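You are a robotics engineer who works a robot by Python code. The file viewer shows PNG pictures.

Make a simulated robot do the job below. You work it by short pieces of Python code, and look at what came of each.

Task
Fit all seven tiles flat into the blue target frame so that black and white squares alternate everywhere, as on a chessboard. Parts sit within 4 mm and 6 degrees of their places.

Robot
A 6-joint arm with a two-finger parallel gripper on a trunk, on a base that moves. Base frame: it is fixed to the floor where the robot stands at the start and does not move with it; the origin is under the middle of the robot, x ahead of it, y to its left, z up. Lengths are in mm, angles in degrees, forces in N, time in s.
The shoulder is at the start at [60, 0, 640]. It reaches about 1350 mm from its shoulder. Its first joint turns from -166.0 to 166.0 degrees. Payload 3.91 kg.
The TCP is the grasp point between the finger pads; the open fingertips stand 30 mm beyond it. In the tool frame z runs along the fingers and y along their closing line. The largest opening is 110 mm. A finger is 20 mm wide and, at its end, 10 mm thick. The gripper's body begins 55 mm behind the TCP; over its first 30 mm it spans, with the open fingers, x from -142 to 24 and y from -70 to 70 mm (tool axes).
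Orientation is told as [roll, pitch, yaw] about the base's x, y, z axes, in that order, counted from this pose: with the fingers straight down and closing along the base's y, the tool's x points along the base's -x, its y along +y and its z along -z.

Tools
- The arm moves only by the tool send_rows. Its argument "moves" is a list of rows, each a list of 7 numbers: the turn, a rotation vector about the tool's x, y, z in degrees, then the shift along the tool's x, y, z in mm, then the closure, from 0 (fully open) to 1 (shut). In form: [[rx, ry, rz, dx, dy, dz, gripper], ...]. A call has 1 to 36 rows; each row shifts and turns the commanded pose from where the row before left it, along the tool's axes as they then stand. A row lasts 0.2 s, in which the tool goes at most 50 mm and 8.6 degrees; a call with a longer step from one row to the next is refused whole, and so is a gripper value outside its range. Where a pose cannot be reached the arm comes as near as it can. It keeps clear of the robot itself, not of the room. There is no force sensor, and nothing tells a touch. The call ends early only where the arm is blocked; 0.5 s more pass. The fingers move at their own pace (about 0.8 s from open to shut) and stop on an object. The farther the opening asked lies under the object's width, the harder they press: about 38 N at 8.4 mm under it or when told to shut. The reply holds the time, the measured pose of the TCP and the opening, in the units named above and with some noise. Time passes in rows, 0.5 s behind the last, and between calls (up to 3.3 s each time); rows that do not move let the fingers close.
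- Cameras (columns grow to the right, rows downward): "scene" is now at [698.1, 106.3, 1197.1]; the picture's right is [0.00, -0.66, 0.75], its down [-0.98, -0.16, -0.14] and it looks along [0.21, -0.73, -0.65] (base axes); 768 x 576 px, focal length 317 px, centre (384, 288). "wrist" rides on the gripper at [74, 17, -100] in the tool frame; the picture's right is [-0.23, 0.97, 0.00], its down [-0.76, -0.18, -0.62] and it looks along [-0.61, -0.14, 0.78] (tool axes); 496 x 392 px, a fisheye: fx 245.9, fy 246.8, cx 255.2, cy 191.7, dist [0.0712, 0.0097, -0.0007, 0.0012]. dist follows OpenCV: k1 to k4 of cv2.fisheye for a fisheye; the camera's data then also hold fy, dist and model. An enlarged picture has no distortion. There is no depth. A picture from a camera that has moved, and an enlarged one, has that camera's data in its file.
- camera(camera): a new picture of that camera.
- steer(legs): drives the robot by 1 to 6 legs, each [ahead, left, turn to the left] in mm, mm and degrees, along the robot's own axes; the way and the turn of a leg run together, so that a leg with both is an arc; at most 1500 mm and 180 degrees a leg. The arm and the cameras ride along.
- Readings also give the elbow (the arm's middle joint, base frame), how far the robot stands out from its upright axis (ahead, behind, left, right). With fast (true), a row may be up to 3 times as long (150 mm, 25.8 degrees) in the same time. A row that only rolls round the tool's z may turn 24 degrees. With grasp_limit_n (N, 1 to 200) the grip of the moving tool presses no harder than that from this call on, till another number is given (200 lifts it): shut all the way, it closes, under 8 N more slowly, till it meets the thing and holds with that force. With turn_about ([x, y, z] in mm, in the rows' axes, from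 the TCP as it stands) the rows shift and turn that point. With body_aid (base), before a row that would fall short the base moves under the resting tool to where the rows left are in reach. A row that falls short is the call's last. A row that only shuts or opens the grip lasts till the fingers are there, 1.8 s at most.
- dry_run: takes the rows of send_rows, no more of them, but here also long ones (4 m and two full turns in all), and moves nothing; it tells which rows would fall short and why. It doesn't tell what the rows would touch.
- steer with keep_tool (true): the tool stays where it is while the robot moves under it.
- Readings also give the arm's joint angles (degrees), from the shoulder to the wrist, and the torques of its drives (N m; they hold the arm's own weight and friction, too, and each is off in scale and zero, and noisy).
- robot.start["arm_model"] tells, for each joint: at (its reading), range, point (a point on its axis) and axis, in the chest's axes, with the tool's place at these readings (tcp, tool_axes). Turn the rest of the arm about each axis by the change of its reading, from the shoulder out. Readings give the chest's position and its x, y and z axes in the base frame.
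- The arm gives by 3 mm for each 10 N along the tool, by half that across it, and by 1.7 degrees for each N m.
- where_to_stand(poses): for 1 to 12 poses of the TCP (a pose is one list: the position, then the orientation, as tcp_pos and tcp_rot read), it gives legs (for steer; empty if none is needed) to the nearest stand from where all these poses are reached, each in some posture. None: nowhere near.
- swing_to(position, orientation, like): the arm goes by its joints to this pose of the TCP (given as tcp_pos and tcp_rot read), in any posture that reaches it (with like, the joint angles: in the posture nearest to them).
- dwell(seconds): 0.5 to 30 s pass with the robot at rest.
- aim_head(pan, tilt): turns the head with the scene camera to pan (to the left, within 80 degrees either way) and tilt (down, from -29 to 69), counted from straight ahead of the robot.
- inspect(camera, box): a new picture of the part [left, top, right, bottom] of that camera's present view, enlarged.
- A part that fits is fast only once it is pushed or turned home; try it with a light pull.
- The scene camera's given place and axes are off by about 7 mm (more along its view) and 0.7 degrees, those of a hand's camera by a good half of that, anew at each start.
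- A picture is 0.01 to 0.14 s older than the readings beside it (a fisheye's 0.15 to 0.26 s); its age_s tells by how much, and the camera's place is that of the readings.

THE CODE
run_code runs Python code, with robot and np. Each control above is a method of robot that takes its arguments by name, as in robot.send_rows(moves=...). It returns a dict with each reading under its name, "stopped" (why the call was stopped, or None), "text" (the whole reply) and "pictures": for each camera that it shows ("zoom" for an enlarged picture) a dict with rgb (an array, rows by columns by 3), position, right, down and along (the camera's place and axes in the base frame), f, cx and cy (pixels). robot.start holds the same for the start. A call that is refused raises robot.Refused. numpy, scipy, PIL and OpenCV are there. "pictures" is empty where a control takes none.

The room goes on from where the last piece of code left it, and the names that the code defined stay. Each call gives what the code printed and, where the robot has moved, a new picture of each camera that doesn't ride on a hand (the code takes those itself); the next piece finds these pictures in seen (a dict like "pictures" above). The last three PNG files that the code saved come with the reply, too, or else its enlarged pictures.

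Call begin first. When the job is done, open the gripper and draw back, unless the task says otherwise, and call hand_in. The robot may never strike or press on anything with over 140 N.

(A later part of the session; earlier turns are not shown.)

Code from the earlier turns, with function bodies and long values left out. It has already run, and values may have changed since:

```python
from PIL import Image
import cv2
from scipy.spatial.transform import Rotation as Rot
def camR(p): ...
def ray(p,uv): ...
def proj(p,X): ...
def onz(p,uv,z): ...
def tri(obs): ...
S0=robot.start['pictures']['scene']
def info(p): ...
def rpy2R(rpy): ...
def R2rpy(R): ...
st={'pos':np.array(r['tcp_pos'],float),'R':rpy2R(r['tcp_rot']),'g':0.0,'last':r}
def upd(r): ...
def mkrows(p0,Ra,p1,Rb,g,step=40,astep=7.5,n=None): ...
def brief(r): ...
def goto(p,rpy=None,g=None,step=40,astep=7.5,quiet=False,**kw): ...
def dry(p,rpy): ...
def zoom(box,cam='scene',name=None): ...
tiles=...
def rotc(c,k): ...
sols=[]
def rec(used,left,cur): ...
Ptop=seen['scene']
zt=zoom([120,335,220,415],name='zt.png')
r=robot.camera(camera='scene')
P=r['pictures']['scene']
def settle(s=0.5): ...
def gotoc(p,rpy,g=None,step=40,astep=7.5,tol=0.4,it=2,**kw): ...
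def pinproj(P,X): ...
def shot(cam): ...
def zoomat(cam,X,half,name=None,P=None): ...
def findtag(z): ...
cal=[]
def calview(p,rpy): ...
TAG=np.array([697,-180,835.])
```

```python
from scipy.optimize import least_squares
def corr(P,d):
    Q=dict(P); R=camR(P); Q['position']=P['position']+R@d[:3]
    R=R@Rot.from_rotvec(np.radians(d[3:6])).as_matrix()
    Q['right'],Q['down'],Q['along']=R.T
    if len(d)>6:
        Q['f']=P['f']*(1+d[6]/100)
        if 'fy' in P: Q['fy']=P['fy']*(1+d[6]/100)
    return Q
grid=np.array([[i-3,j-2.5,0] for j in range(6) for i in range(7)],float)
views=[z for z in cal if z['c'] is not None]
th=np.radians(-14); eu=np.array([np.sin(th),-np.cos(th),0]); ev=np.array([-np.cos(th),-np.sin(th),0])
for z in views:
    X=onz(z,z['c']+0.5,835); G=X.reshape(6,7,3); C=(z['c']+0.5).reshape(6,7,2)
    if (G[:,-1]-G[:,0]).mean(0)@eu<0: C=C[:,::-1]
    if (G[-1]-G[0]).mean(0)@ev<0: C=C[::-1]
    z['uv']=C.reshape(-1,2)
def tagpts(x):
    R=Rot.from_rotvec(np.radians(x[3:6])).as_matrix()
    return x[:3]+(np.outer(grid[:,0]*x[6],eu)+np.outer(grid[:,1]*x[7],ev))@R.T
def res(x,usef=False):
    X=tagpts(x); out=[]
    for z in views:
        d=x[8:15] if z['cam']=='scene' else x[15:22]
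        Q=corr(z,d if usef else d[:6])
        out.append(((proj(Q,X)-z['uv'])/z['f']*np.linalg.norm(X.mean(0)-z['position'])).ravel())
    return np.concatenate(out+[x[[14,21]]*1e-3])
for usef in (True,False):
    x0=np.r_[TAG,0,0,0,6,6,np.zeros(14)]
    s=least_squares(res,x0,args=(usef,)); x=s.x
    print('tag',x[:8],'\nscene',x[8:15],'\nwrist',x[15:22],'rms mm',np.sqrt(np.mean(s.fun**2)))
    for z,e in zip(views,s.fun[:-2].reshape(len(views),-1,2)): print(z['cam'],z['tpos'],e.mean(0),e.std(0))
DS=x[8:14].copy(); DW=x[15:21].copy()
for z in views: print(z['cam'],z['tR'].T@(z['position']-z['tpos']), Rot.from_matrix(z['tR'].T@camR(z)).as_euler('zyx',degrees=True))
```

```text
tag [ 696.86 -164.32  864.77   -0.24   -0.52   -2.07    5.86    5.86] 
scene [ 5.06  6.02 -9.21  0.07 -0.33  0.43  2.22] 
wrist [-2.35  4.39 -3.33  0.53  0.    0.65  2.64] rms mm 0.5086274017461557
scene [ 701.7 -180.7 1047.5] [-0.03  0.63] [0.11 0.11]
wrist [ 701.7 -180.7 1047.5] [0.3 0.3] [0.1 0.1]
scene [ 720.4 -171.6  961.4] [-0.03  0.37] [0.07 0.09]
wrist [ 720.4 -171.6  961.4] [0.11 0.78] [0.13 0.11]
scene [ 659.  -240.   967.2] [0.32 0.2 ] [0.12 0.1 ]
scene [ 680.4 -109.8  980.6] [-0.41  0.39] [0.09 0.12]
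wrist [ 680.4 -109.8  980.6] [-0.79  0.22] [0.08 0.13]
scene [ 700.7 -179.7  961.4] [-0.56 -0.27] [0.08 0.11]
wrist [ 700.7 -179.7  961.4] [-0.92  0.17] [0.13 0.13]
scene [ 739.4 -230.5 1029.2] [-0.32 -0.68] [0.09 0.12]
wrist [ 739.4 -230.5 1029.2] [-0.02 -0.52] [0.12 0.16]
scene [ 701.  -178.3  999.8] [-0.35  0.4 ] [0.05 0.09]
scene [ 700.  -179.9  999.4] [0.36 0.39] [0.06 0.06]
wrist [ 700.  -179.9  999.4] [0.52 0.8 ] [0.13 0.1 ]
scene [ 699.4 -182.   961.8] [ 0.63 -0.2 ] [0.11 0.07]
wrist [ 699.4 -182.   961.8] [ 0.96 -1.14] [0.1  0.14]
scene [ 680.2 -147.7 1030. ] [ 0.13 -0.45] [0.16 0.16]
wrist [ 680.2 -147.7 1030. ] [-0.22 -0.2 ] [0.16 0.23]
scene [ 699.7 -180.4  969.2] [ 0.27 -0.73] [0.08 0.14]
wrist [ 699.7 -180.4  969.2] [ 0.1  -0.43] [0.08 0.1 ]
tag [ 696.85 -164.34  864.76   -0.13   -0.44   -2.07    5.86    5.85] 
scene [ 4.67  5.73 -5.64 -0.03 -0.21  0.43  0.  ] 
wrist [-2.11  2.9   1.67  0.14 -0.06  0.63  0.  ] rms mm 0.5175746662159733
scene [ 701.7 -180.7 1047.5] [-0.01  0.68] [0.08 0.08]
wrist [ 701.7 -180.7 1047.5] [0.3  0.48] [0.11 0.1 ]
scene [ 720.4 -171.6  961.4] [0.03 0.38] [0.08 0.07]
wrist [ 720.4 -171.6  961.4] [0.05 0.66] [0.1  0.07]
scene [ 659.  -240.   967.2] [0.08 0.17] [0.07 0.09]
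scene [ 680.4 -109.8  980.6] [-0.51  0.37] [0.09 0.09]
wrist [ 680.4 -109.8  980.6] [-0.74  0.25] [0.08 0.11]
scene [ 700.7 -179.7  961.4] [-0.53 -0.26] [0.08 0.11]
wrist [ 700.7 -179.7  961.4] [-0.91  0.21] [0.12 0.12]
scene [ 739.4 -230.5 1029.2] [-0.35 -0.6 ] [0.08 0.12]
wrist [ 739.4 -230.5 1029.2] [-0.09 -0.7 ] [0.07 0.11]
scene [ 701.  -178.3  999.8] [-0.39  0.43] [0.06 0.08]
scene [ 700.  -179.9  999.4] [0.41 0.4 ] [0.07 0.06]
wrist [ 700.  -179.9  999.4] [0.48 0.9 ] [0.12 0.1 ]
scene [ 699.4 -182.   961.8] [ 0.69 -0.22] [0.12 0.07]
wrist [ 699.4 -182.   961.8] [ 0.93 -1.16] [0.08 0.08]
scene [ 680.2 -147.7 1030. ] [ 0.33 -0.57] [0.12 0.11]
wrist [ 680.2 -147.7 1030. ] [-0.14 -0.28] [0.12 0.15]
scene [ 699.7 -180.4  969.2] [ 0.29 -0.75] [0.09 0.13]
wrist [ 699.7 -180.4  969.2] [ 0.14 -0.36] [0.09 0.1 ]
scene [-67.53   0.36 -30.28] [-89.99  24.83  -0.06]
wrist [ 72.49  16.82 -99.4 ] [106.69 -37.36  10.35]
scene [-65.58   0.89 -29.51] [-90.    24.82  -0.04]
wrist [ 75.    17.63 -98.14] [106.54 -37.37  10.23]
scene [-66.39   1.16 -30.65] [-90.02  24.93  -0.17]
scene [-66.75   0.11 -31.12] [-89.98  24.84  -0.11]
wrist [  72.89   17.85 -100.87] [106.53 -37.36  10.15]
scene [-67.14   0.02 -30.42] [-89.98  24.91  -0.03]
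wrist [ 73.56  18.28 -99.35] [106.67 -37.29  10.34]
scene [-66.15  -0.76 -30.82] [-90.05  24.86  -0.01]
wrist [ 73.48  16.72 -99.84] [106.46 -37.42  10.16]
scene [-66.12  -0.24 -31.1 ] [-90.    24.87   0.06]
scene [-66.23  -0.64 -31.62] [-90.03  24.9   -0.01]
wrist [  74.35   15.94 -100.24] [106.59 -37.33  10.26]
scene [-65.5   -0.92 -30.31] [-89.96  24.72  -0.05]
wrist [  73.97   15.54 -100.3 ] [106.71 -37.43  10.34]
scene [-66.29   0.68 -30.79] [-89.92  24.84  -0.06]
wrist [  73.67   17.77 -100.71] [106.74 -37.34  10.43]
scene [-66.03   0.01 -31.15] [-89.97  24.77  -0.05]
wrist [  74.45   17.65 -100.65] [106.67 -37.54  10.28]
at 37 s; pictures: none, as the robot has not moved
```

```python
def fromtool(z,he):
    Q=dict(z); Q['position']=z['tpos']+z['tR']@he[:3]
    R=z['tR']@Rot.from_rotvec(np.radians(he[3:6])).as_matrix(); Q['right'],Q['down'],Q['along']=R.T; return Q
for cam in('scene','wrist'):
    vs=[z for z in views if z['cam']==cam]
    for mode in('given','tool'):
        def res2(x):
            X=tagpts(x); out=[]
            for z in vs:
                Q=corr(z,x[8:14]) if mode=='given' else fromtool(z,x[8:14])
                out.append(((proj(Q,X)-z['uv'])/z['f']*np.linalg.norm(X.mean(0)-z['position'])).ravel())
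            return np.concatenate(out)
        z=vs[0]
        h0=np.zeros(6) if mode=='given' else np.r_[z['tR'].T@(z['position']-z['tpos']),np.degrees(Rot.from_matrix(z['tR'].T@camR(z)).as_rotvec())]
        s=least_squares(res2,np.r_[TAG,0,0,0,6,6,h0]); x=s.x
        print(cam,mode,'tag',x[:8],'he',x[8:],'rms',np.sqrt(np.mean(s.fun**2)))
        print(s.fun.reshape(len(vs),-1,2).mean(1).T)
for i in range(6):
    r=settle(); a=shot('scene'); b=shot('wrist'); print(r['tcp_pos'],r['tcp_rot'],a['position'],b['position'],r['robot x, y, heading'],r['chest position'])
```

```text
scene given tag [ 697.5  -164.48  864.52    0.03   -0.03   -1.81    5.85    5.83] he [ 5.11  4.72 -5.64 -0.28 -0.35  0.54] rms 0.0292136264445041
[[ 0.03 -0.   -0.02 -0.03  0.02  0.    0.    0.    0.02 -0.01 -0.02]
 [ 0.    0.   -0.01 -0.03  0.01 -0.01  0.02  0.01  0.    0.01 -0.  ]]
scene tool tag [ 697.38 -164.69  865.31    0.25   -0.07   -2.14    5.86    5.85] he [-63.85  -6.57 -39.23 -20.04  18.96 -87.55] rms 0.5532262357499113
[[ 0.22 -0.63 -0.98 -0.07 -0.28  0.31  0.45  0.8   0.84 -0.17 -0.4 ]
 [-1.02 -0.21  0.57 -0.39 -0.6   0.8   0.48  0.68 -0.24 -0.11 -0.11]]
wrist given tag [ 696.24 -164.15  863.94   -0.21    0.34   -2.43    5.88    5.87] he [-2.55  1.96  2.18  0.06  0.04  0.64] rms 0.37522773909331397
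[[ 0.18  0.04 -0.4  -0.17  0.35  0.15  0.35 -0.51  0.08]
 [-0.25  0.11 -0.23  0.25 -0.35  0.65 -0.86  0.25  0.44]]
wrist tool tag [ 696.83 -164.33  868.25    0.14   -0.2    -2.11    5.83    5.81] he [  73.69   14.64 -100.23  -28.16  -35.08   98.86] rms 0.5919093100598999
[[ 0.34  0.47 -0.15  0.14 -0.24 -0.92 -0.86  0.61  0.51]
 [ 0.72 -1.08  0.99  0.37 -0.8  -0.38 -0.1   0.07  0.13]]
[699.7, -180.4, 969.2] [0.2, 0.3, -170.0] [ 634.5 -191.8 1000. ] [ 775.5 -184.6 1070.4] [1.1, 2.6, -0.1] [62.2, -0.2, 639.8]
[699.7, -180.4, 969.2] [0.2, 0.3, -170.0] [ 634.5 -191.8 1000. ] [ 775.5 -184.6 1070.4] [1.1, 2.6, -0.1] [62.2, -0.2, 639.8]
[699.7, -180.4, 969.2] [0.2, 0.3, -170.0] [ 634.5 -191.8 1000. ] [ 775.5 -184.6 1070.4] [1.1, 2.6, -0.1] [62.2, -0.2, 639.8]
[699.7, -180.4, 969.2] [0.2, 0.3, -170.0] [ 634.5 -191.8 1000. ] [ 775.5 -184.6 1070.4] [1.1, 2.6, -0.1] [62.2, -0.2, 639.8]
[699.7, -180.4, 969.2] [0.2, 0.3, -170.0] [ 634.5 -191.8 1000. ] [ 775.5 -184.6 1070.4] [1.1, 2.6, -0.1] [62.2, -0.2, 639.8]
[699.7, -180.4, 969.2] [0.2, 0.3, -170.0] [ 634.5 -191.8 1000. ] [ 775.5 -184.6 1070.4] [1.1, 2.6, -0.1] [62.2, -0.2, 639.8]
at 40 s; pictures: scene
```

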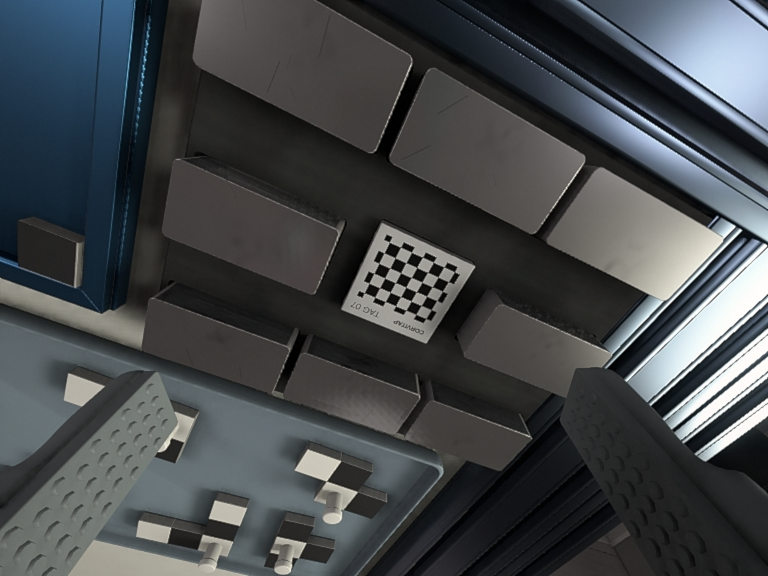

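```python
vs=[z for z in views if z['cam']=='scene']
def res2(x):
    X=tagpts(x); return np.concatenate([((proj(corr(z,x[8:14]),X)-z['uv'])/z['f']*np.linalg.norm(X.mean(0)-z['position'])).ravel() for z in vs])
s=least_squares(res2,np.r_[TAG,0,0,0,6,6,np.zeros(6)]); DS=s.x[8:14].copy(); TAGX=s.x[:8].copy(); print(DS)
HP=np.mean([z['tR'].T@(z['position']-z['tpos']) for z in vs],0)
HR=Rot.from_matrix([z['tR'].T@camR(z) for z in vs]).mean().as_matrix()
print(HP,Rot.from_matrix(HR).as_euler('zyx',degrees=True))
def orth(R):
    u,_,v=np.linalg.svd(R); return u@v
def toolpose(P):
    R=orth(camR(P))@HR.T; return P['position']-R@HP,R
def sshot():
    P=shot('scene'); Q=corr(P,DS); Q['tp'],Q['tR']=toolpose(P); st['pos'],st['R']=Q['tp'].copy(),Q['tR'].copy(); return Q
def szoom(box,name=None):
    z=zoom(np.round(box),'scene',name); Q=corr(z,DS); Q['tp'],Q['tR']=toolpose(z); return Q
def szoompts(P,pts,name=None,m=4):
    uv=proj(P,pts)
    box=[max(0,uv[:,0].min()-m),max(0,uv[:,1].min()-m),min(768,uv[:,0].max()+m),min(576,uv[:,1].max()+m)]
    return szoom(box,name)
def yawto(p,yaw,**kw):
    # unwrapped yaw is kept in st['yaw']
    cy=st['yaw']; n=int(np.ceil(abs(yaw-cy)/150)) or 1; p0=st['pos'].copy(); p=np.array(p,float)
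    for i in range(1,n+1):
        r=goto(p0+(p-p0)*i/n,[0,0,cy+(yaw-cy)*i/n],quiet=True,**kw)
        if r['stopped']: break
    st['yaw']=yaw
    r=settle(); P=sshot()
    print('t',r['t'],'pos',P['tp'],'rpy',R2rpy(P['tR']),'open',r['opening'],'J',r['joint angles'])
    return P
st['yaw']=-170
V=[]
yawto([700,-200,1030],-170)
P=yawto([860,-290,1030],-190); V.append(P); Image.fromarray(P['rgb']).save('a.png')
P=yawto([800,-470,1030],-190); V.append(P); Image.fromarray(P['rgb']).save('b.png')
P=yawto([640,-450,1030],-190); V.append(P)
```

```text
[ 5.11  4.72 -5.64 -0.28 -0.35  0.54]
[-66.34   0.06 -30.71] [-89.99  24.85  -0.05]
t 41.4 pos [ 700.57 -200.02 1029.73] rpy [  -0.35   -0.23 -170.06] open 110.1 J [17.4, 7.1, 0.0, 86.1, 0.2, 87.0, 152.6]
t 43.5 pos [ 858.82 -290.79 1031.83] rpy [  0.12   0.03 169.86] open 110.1 J [20.0, 26.1, 0.0, 59.3, -0.1, 94.3, 170.1]
t 45.5 pos [ 802.22 -467.37 1028.34] rpy [  0.12   0.04 169.87] open 110.1 J [32.2, 29.4, 0.0, 54.3, -0.1, 95.9, 157.9]
t 48.1 pos [ 638.39 -451.38 1032.38] rpy [  0.02   0.16 170.35] open 110.1 J [38.0, 13.2, 0.0, 78.0, 0.1, 88.4, 151.6]
at 48 s; pictures: scene, a.png, b.png
```

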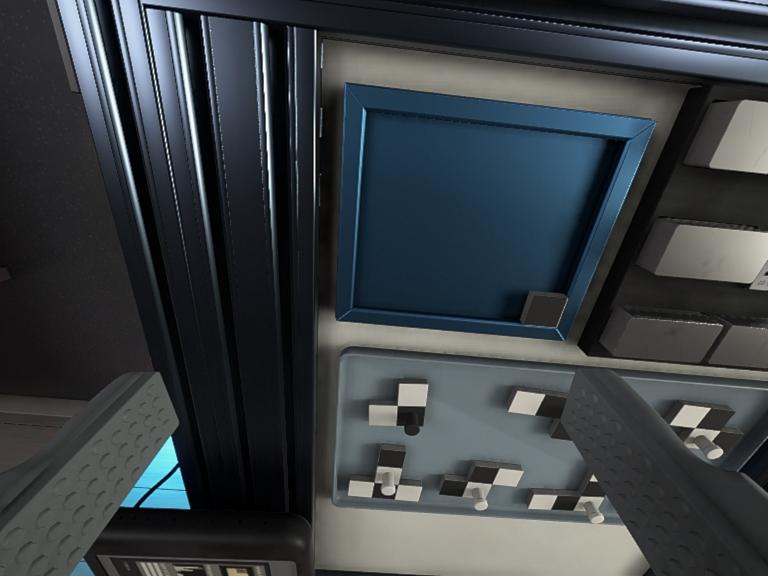

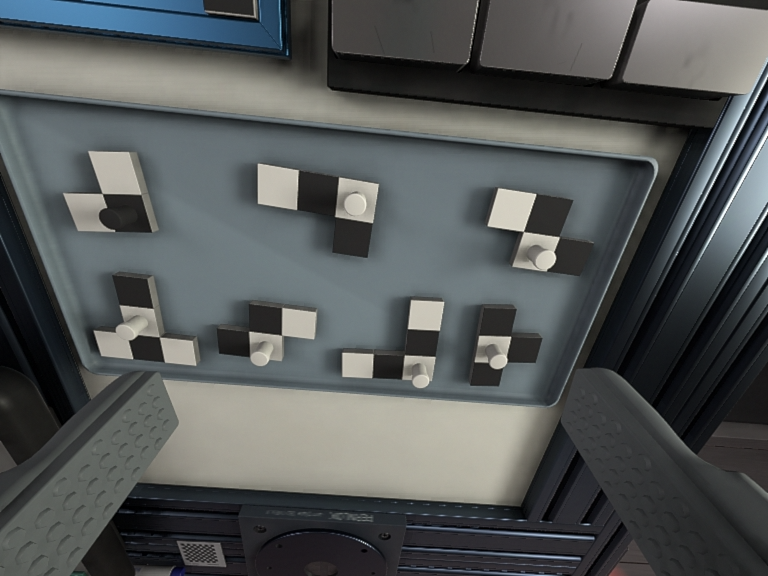

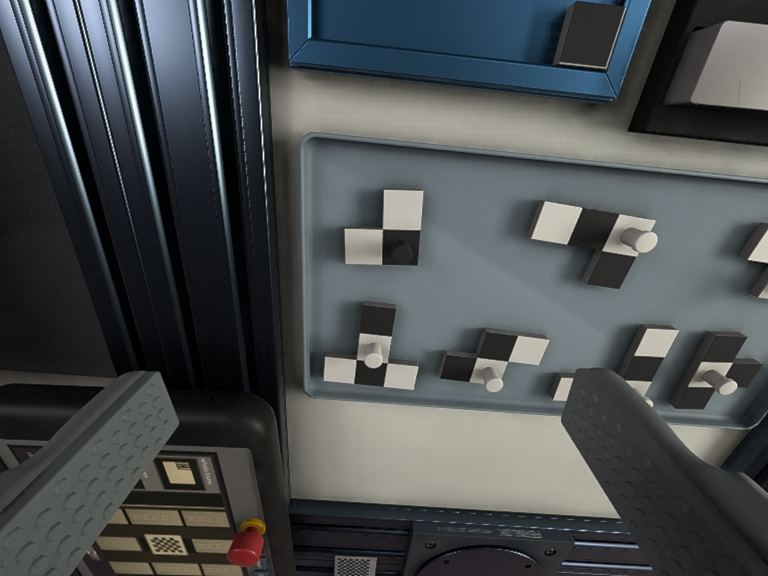

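```python
Va,Vb,Vc=V
print('G junction',tri([(Va,(103,194)),(Vb,(383,229)),(Vc,(398,405))]))
print('F knob top',tri([(Va,(355,203)),(Vb,(645,241))]))
print('D knob top',tri([(Va,(126,330)),(Vb,(373,357)),(Vc,(388,488))]))
print('C knob top',tri([(Va,(260,357)),(Vb,(494,383)),(Vc,(481,504))]))
print('frame outer corner near fixed',tri([(Va,(283,52)),(Vb,(613,97)),(Vc,(566,337))]))
print('frame outer corner',tri([(Vb,(290,65)),(Vc,(336,320))]))
print('tray corner',tri([(Vb,(305,135)),(Vc,(343,350))]))
print('block corner',tri([(Vb,(665,101)),(Vc,(602,356)),(Va,(334,50))]))
print('estop',tri([(Vb,(245,552)),(S0,(495,220))]))
Fz=[szoom([320,60,680,350],'a.png'),szoom([500,270,600,345],'b.png'),szoom([325,280,405,340],'c.png')]
```

```text
G junction (array([ 793.38, -462.88,  855.43]), [0.2785868945891686, 0.057865631207371676, 0.22685003010046742])
F knob top (array([ 827.97, -299.6 ,  870.27]), [0.18855320501531286, 0.18855320501524386])
D knob top (array([ 886.34, -488.44,  869.7 ]), [0.39622115325365564, 0.43769485828466687, 0.06776998144845911])
C knob top (array([ 928.56, -398.66,  869.83]), [0.16514422375244098, 0.1392399713768962, 0.04691112622873852])
frame outer corner near fixed (array([ 742.6 , -320.54,  858.27]), [1.217296880439412, 0.48801126618498397, 1.5192508212098235])
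frame outer corner (array([ 694.05, -495.37,  858.85]), [0.08640425890496373, 0.08640425890502021])
tray corner (array([ 728.16, -499.03,  850.88]), [0.0030528383976741744, 0.003052838397644248])
block corner (array([ 751.52, -296.57,  869.29]), [3.676197012229884, 4.009935025356737, 3.9309730198759705])
estop (array([1032.17, -628.72,  917.88]), [0.7197888272075136, 0.7197888272074705])
at 48 s; pictures: a.png, b.png, c.png
```

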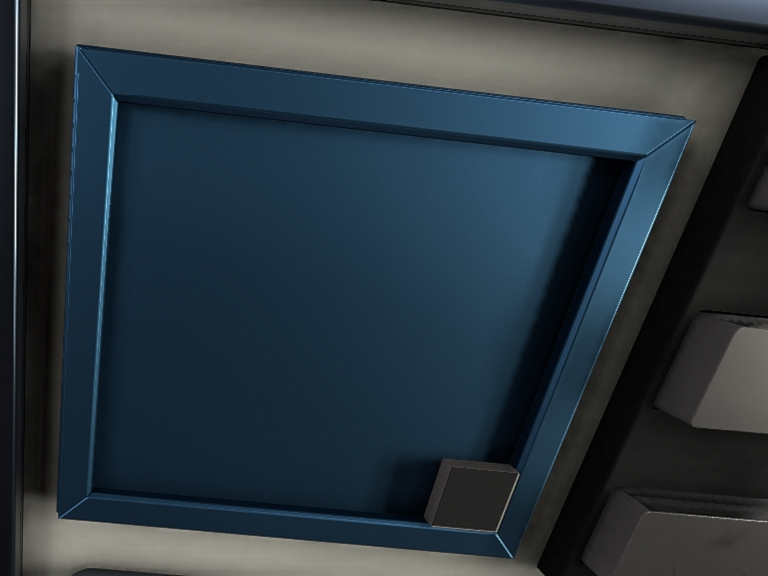

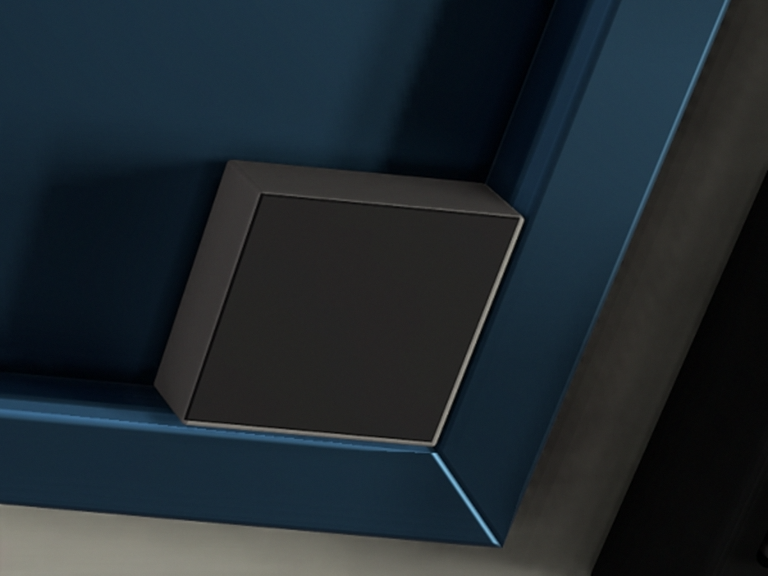

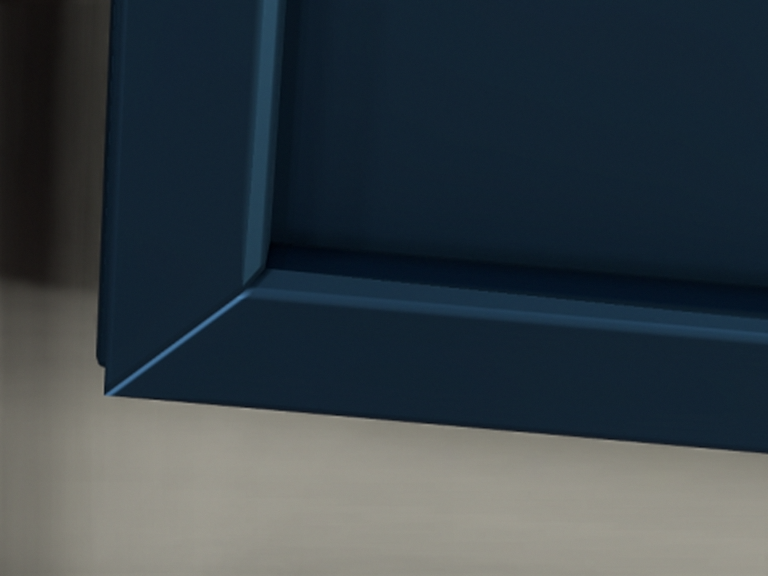

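```python
from scipy.ndimage import map_coordinates, gaussian_filter
from PIL import ImageDraw
def axes(th):
    t=np.radians(th); return np.array([np.sin(t),-np.cos(t),0]),np.array([-np.cos(t),-np.sin(t),0])   # column, row directions
GEO=dict(c=26.0,ins=0.3,ztop=848.,kr=7.,kh=22.)
def tile_edges(n,c,ins):
    cells,col=tiles[n]; S=set(cells); E=[]
    for (a,b) in cells:
        white=((a+b)%2==0)==(col=='W')
        for (da,db) in((1,0),(-1,0),(0,1),(0,-1)):
            inner=(a+da,b+db) in S
            if inner and not white: continue
            d=c/2-(0 if inner else ins); m=np.array([a*c+da*d,b*c+db*d]); t=np.array([-db,da])*(c/2-2.5)
            E.append((m-t,m+t,np.array([da,db]),white,inner))
    return E
def tpose(x,y,z,th,tilt=(0,0)):
    u,v=axes(th); M=np.array([u,v,[0,0,1.]]).T
    M=Rot.from_rotvec(np.radians([tilt[0],tilt[1],0])).as_matrix()@M
    return np.array([x,y,z]),M
def W(T,q):
    q=np.atleast_2d(q)
    if q.shape[1]==2: q=np.c_[q,np.zeros(len(q))]
    return T[0]+q@T[1].T
def gray(P):
    if 'g' not in P: P['g']=gaussian_filter(P['rgb'].astype(float).mean(2),0.7)
    return P['g']
def knobmask(P,T,uv,geo,extra=1.5):
    a=np.linspace(0,2*np.pi,24); r_=geo['kr']+extra
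    pts=np.r_[np.c_[r_*np.cos(a),r_*np.sin(a),0*a],np.c_[r_*np.cos(a),r_*np.sin(a),0*a+geo['kh']+1]]
    h=cv2.convexHull(proj(P,W(T,pts)).astype(np.float32))
    return np.array([cv2.pointPolygonTest(h,(float(q[0]),float(q[1])),False)>=0 for q in uv])
def edge_meas(P,A,B,N3,sign,wmm,ns=9,thr=2.0,g=None):
    s=np.linspace(0,1,ns)[:,None]; X=A+(B-A)*s; uv=proj(P,X)
    t=uv[-1]-uv[0]; t/=np.linalg.norm(t); nn=np.array([-t[1],t[0]])
    k=(proj(P,X+N3)-uv)@nn
    if k.mean()<0: nn=-nn; k=-k
    w=max(2.5,wmm*k.mean()); o=np.arange(-w,w+.01,0.25)
    if g is None: g=gray(P)
    H,Wd=g.shape; out=[]
    for i in range(ns):
        q=uv[i]+o[:,None]*nn
        if q[:,0].min()<3 or q[:,1].min()<3 or q[:,0].max()>Wd-3 or q[:,1].max()>H-3: continue
        pr=np.mean([map_coordinates(g,[q[:,1]-.5+j*t[1],q[:,0]-.5+j*t[0]],order=3 if False else 1) for j in(-1.5,-.5,.5,1.5)],0)
        d=np.gradient(gaussian_filter(pr,2))*4
        d=np.abs(d) if sign==0 else d*sign
        j=int(np.argmax(d))
        if j==0 or j==len(o)-1 or d[j]<thr: continue
        dj=0.5*(d[j-1]-d[j+1])/(d[j-1]-2*d[j]+d[j+1]-1e-9)
        out.append((i,uv[i]+(o[j]+0.25*dj)*nn,k[i],uv[i]))
    return out
def meas_tile(P,n,T,geo,wmm,mask=None,skip=None):
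    M=[]
    for ie,(a,b,nr,white,inner) in enumerate(tile_edges(n,geo['c'],geo['ins'])):
        A,B=W(T,[a,b]); N3=T[1][:,:2]@nr
        facing=(P['position']-A)@N3>0
        if not inner and not white and facing: continue
        if skip and skip(ie,A,B,N3,white,inner): continue
        m=edge_meas(P,A,B,N3,-1 if white else 1,wmm)
        if not m: continue
        uv=np.array([q[1] for q in m]); ok=~knobmask(P,T,uv,geo)
        if mask is not None: ok&=~mask(P,uv)
        if ok.sum()>=2: M.append((P,n,ie,uv[ok],np.array([q[2] for q in m])[ok]))
    return M
def lineres(P,A,B,uv,k):
    a,b=proj(P,np.array([A,B])); t=(b-a)/np.linalg.norm(b-a)
    return ((uv-a)@np.array([-t[1],t[0]]))/k
def res_tile(M,T,geo):
    E=tile_edges(M[0][1],geo['c'],geo['ins'])
    return np.concatenate([lineres(P,*W(T,[E[ie][0],E[ie][1]]),uv,k) for P,n,ie,uv,k in M])
# first guesses from the top view
init={'A':(222,103),'B':(286,98),'C':(407,143),'D':(500,181),'E':(191,185),'F':(309,244),'G':(464,261)}
Pt=corr(Ptop,DS)
TP={n:np.r_[onz(Pt,uv,848)[0,:2],-14.] for n,uv in init.items()}
for n,a in dict(A=-11,B=-13,C=-16,D=-17,E=-18,F=-19,G=-11).items(): TP[n][2]=a
def draw(P,items,name,geo=None,M=None,sc=1):
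    geo=geo or GEO
    im=Image.fromarray(P['rgb']).resize((P['rgb'].shape[1]*sc,P['rgb'].shape[0]*sc),Image.BICUBIC); d=ImageDraw.Draw(im)
    for n,T in items:
        for a,b,*_ in tile_edges(n,geo['c'],geo['ins']): d.line([tuple(q) for q in proj(P,W(T,[a,b]))*sc],fill=(255,0,0))
        a=np.linspace(0,2*np.pi,30)
        for h in(0,geo['kh']): d.line([tuple(q) for q in proj(P,W(T,np.c_[geo['kr']*np.cos(a),geo['kr']*np.sin(a),0*a+h]))*sc],fill=(0,255,0))
    for m in (M or []):
        if m[0] is P:
            for q in m[3]*sc: d.ellipse([q[0]-1,q[1]-1,q[0]+1,q[1]+1],fill=(0,255,255))
    im.save(name)
def TT(n,geo=None): return tpose(TP[n][0],TP[n][1],(geo or GEO)['ztop'],TP[n][2])
draw(Va,[(n,TT(n)) for n in tiles],'a.png',sc=2); draw(Vb,[(n,TT(n)) for n in tiles],'b.png',sc=2)
print(TP)
```

```text
{'A': array([ 971.38, -211.85,  -11.  ]), 'B': array([ 975.52, -276.59,  -13.  ]), 'C': array([ 928.79, -397.94,  -16.  ]), 'D': array([ 889.58, -490.84,  -17.  ]), 'E': array([ 889.21, -179.42,  -18.  ]), 'F': array([ 828.4 , -298.23,  -19.  ]), 'G': array([ 809.71, -454.15,  -11.  ])}
at 48 s; pictures: a.png, b.png
```

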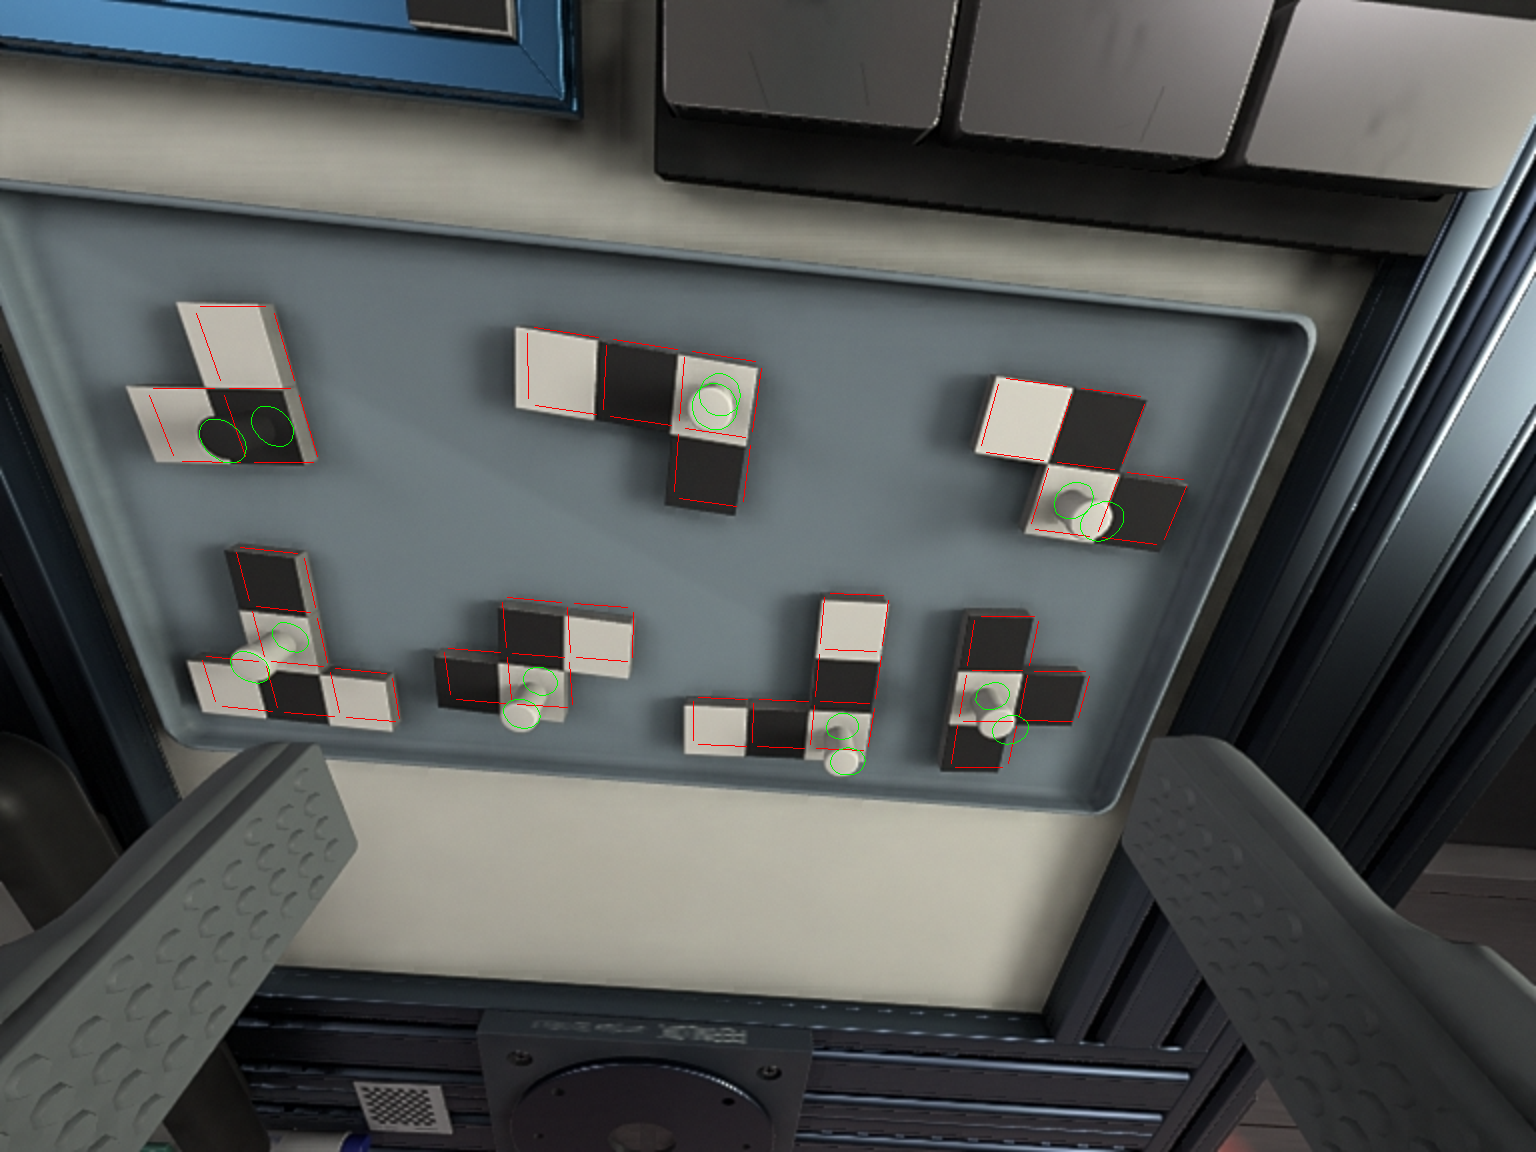

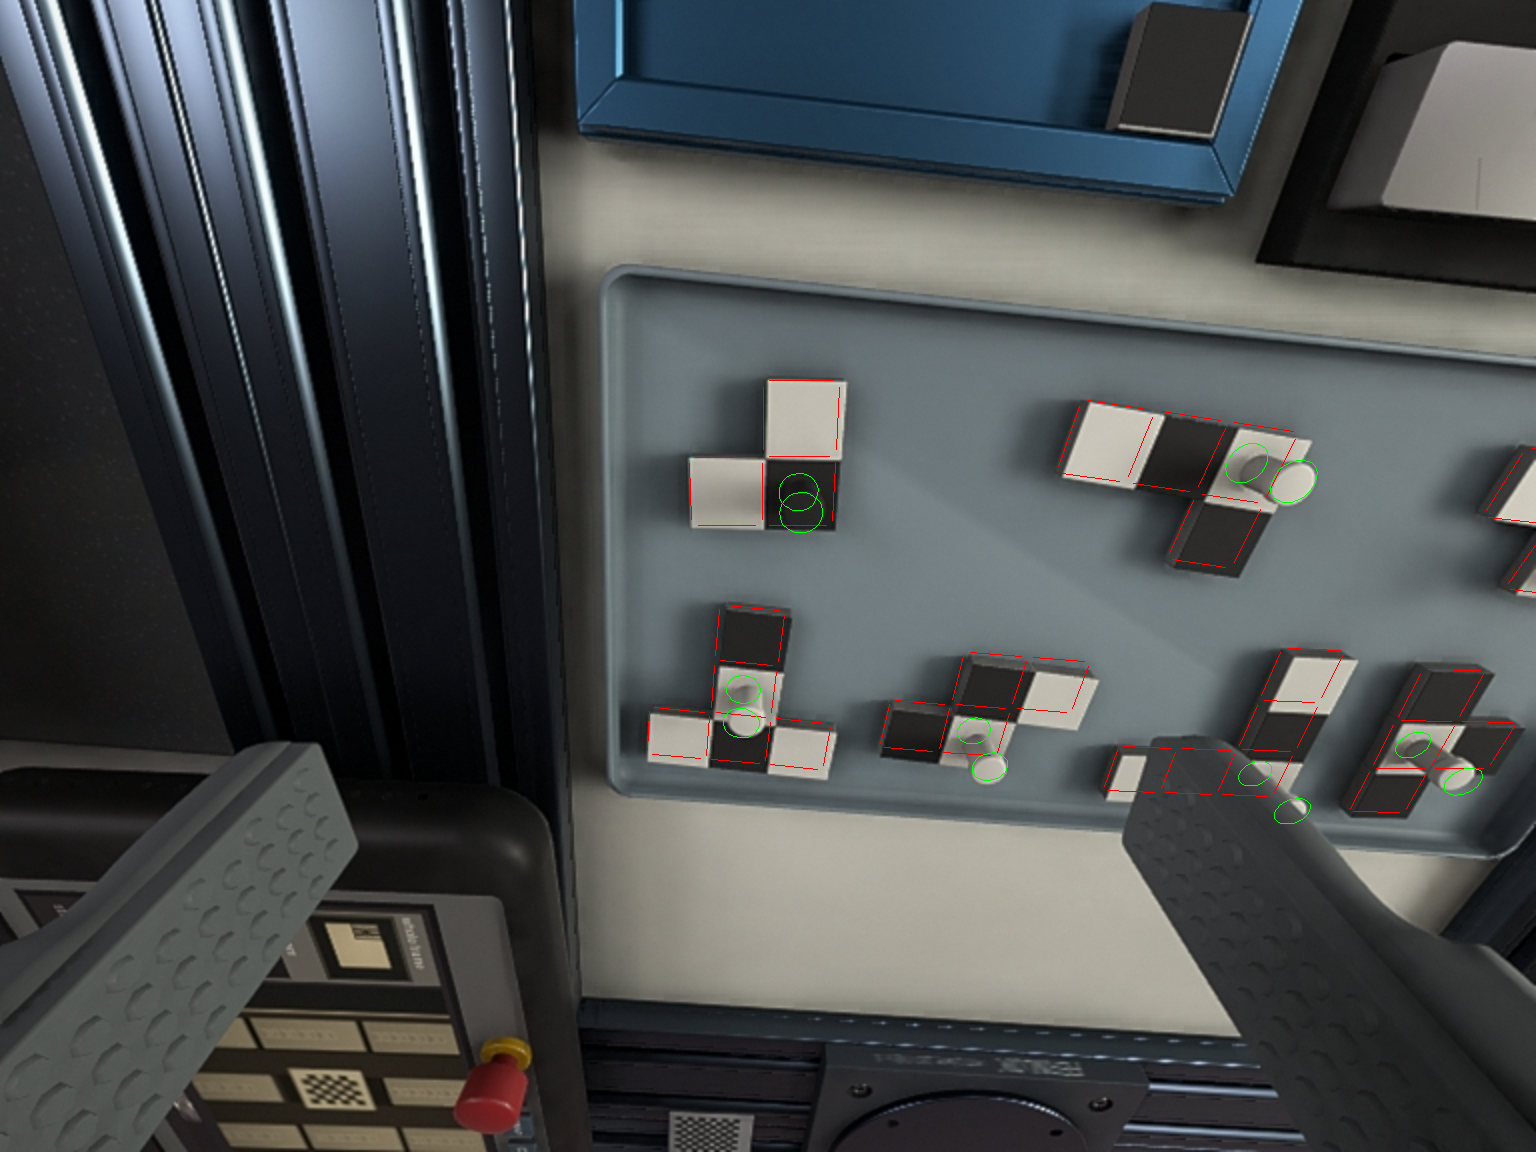

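```python
GEO.update(ztop=855.4,c=26.0,kh=15.,kr=6.7)
for n,uv in init.items(): TP[n][:2]=onz(Pt,uv,855.4)[0,:2]
def fingmask(P,uv):
    # open fingers, in the full picture's pixels
    q=(uv-[P['cx'],P['cy']])/P['f']*316.6+[384,288]
    return (q[:,1]>362)&((q[:,0]<185)|(q[:,0]>555))
def joint_fit(Ps,names,wmms=(4,2,1.2,0.8),free=True):
    for w in wmms:
        M={n:sum([meas_tile(P,n,TT(n),GEO,w,fingmask) for P in Ps if P.get('only',n)==n],[]) for n in names}
        def f(x):
            g=dict(GEO)
            if free: g.update(c=x[0],ins=x[1],ztop=x[2])
            return np.concatenate([res_tile(M[n],tpose(x[3+3*i],x[4+3*i],g['ztop'],x[5+3*i]),g) for i,n in enumerate(names)])
        x0=np.r_[GEO['c'],GEO['ins'],GEO['ztop'],np.concatenate([TP[n] for n in names])]
        s=least_squares(f,x0,loss='soft_l1',f_scale=0.15); x=s.x
        if free: GEO.update(c=x[0],ins=x[1],ztop=x[2])
        for i,n in enumerate(names): TP[n]=x[3+3*i:6+3*i].copy()
        print(w,x[:3],'med',np.median(np.abs(s.fun)),len(s.fun))
    return M
M=joint_fit([Va,Vb],list(tiles))
print(TP)
draw(Va,[(n,TT(n)) for n in tiles],'a.png',sc=2,M=sum(M.values(),[]))
FC=np.array([652,-392,855.])
P=yawto([655,-392,960],-194+0); FV=[P]
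```

```text
4 [ 26.     0.28 855.93] med 0.11429974400816255 1042
2 [ 25.94   0.23 855.9 ] med 0.10560488712708826 1094
1.2 [ 25.94   0.23 855.9 ] med 0.1064807184095129 1093
0.8 [ 25.94   0.23 855.9 ] med 0.1060709995390793 1093
{'A': array([ 965.82, -217.56,  -12.05]), 'B': array([ 974.37, -279.34,  -14.18]), 'C': array([ 929.18, -399.04,  -19.24]), 'D': array([ 887.97, -488.43,  -18.02]), 'E': array([ 887.31, -183.88,  -18.98]), 'F': array([ 828.94, -299.85,  -20.24]), 'G': array([ 808.74, -453.2 ,  -12.22])}
t 49.8 pos [ 655.11 -392.88  959.49] rpy [  0.05  -0.09 165.93] open 110.1 J [33.5, 11.3, 0.0, 88.1, 0.0, 80.4, 160.6]
at 50 s; pictures: scene, a.png
```

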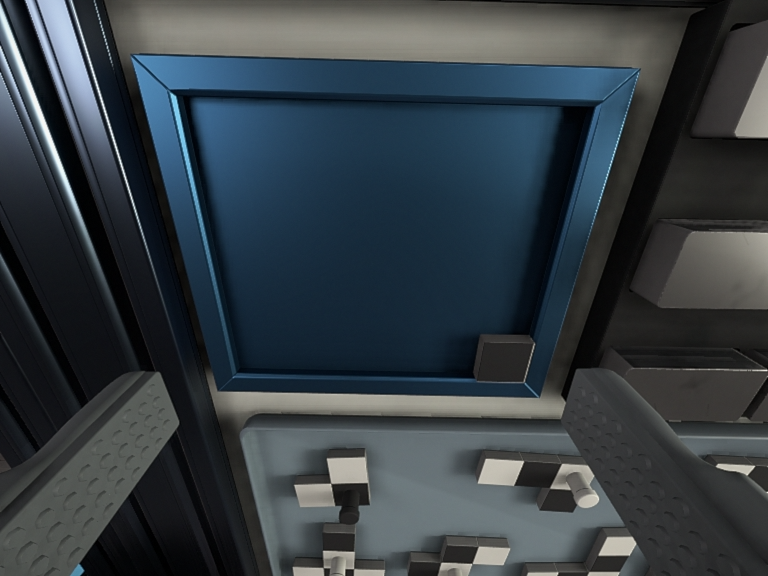

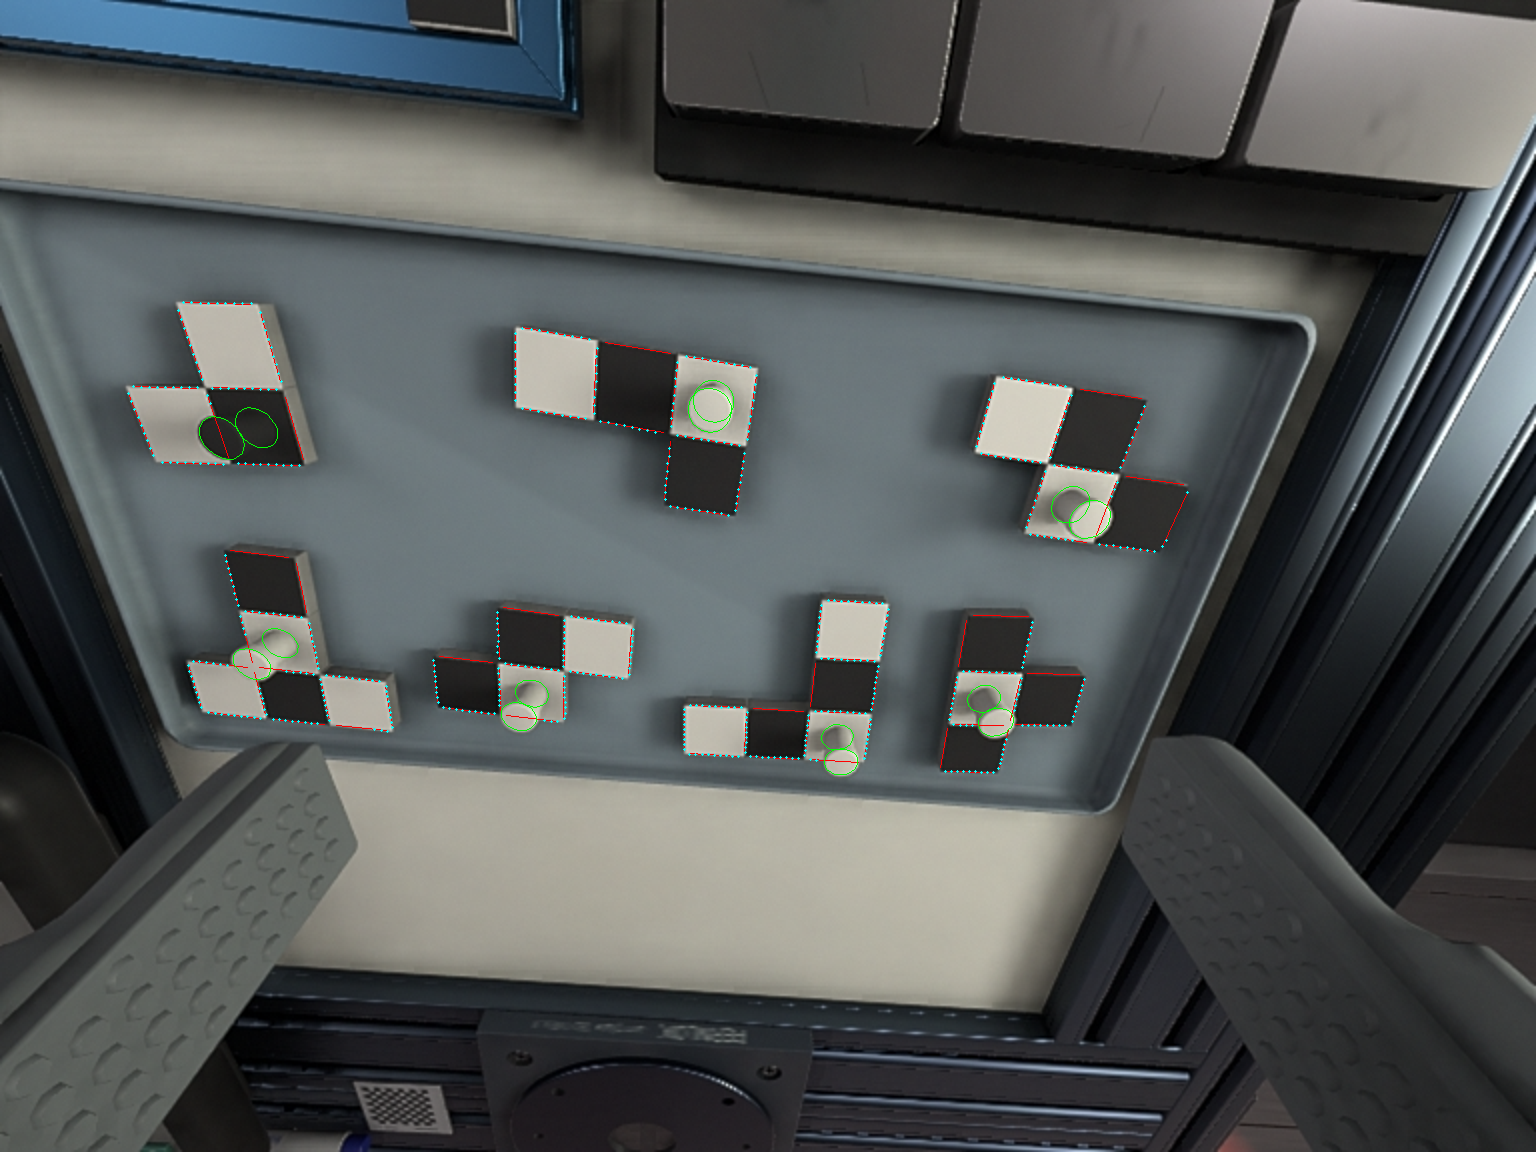

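```python
F1=[szoom([115,40,235,130],'a.png'),szoom([545,50,665,140],'b.png'),szoom([455,322,565,404],'c.png'),szoom([195,335,285,402],'d.png')]
im=Image.new('RGB',(1536,1152))
for i,z in enumerate(F1): im.paste(Image.fromarray(z['rgb']),((i%2)*768,(i//2)*576))
im.save('m.png')
import os
for f_ in 'abcd': os.remove(f_+'.png')
```

```text
at 50 s; pictures: m.png
```

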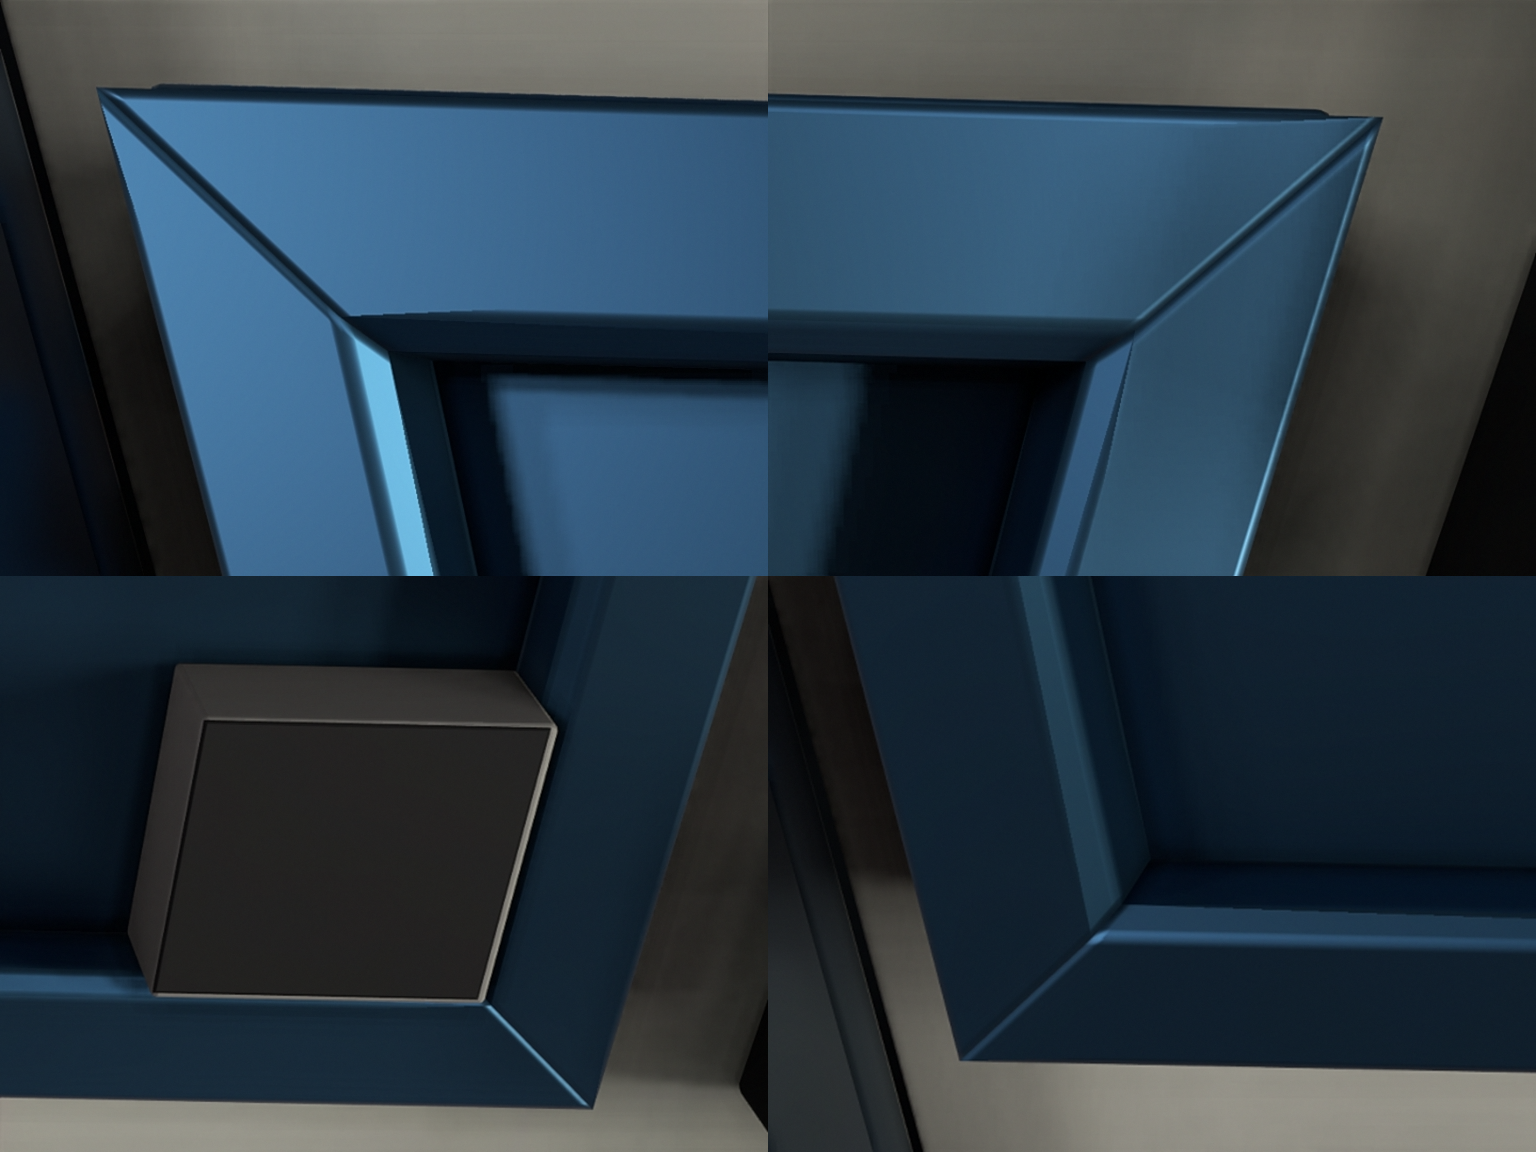

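```python
def mosaic(Z,name='m.png',cols=2):
    rows=(len(Z)+cols-1)//cols
    im=Image.new('RGB',(768*cols,576*rows))
    for i,z in enumerate(Z): im.paste(Image.fromarray(z['rgb'] if isinstance(z,dict) else z),((i%cols)*768,(i//cols)*576))
    im.save(name)
cor=[onz(F1[0],(347,317),858)[0],onz(F1[1],(1135-768,325),858)[0],onz(F1[2],(500,880-576),858)[0],onz(F1[3],(1097-768,938-576),858)[0]]
print(cor)
def sq(X,h): return np.array(X)+np.array([[h,h,0],[h,-h,0],[-h,h,0],[-h,-h,0]])
P=yawto([652,-400,960],-14); FV.append(P)
F2=[szoompts(P,sq(c,17)) for c in cor]
mosaic(F2)
```

```text
[array([ 556.56, -446.57,  858.  ]), array([ 601.79, -289.01,  858.  ]), array([ 721.69, -325.57,  858.  ]), array([ 688.83, -484.9 ,  858.  ])]
t 56.2 pos [ 653.13 -400.69  959.29] rpy [ -0.04   0.08 -14.2 ] open 110.1 J [34.1, 11.5, 0.0, 87.8, 0.0, 80.4, -19.9]
at 56 s; pictures: scene, m.png
```

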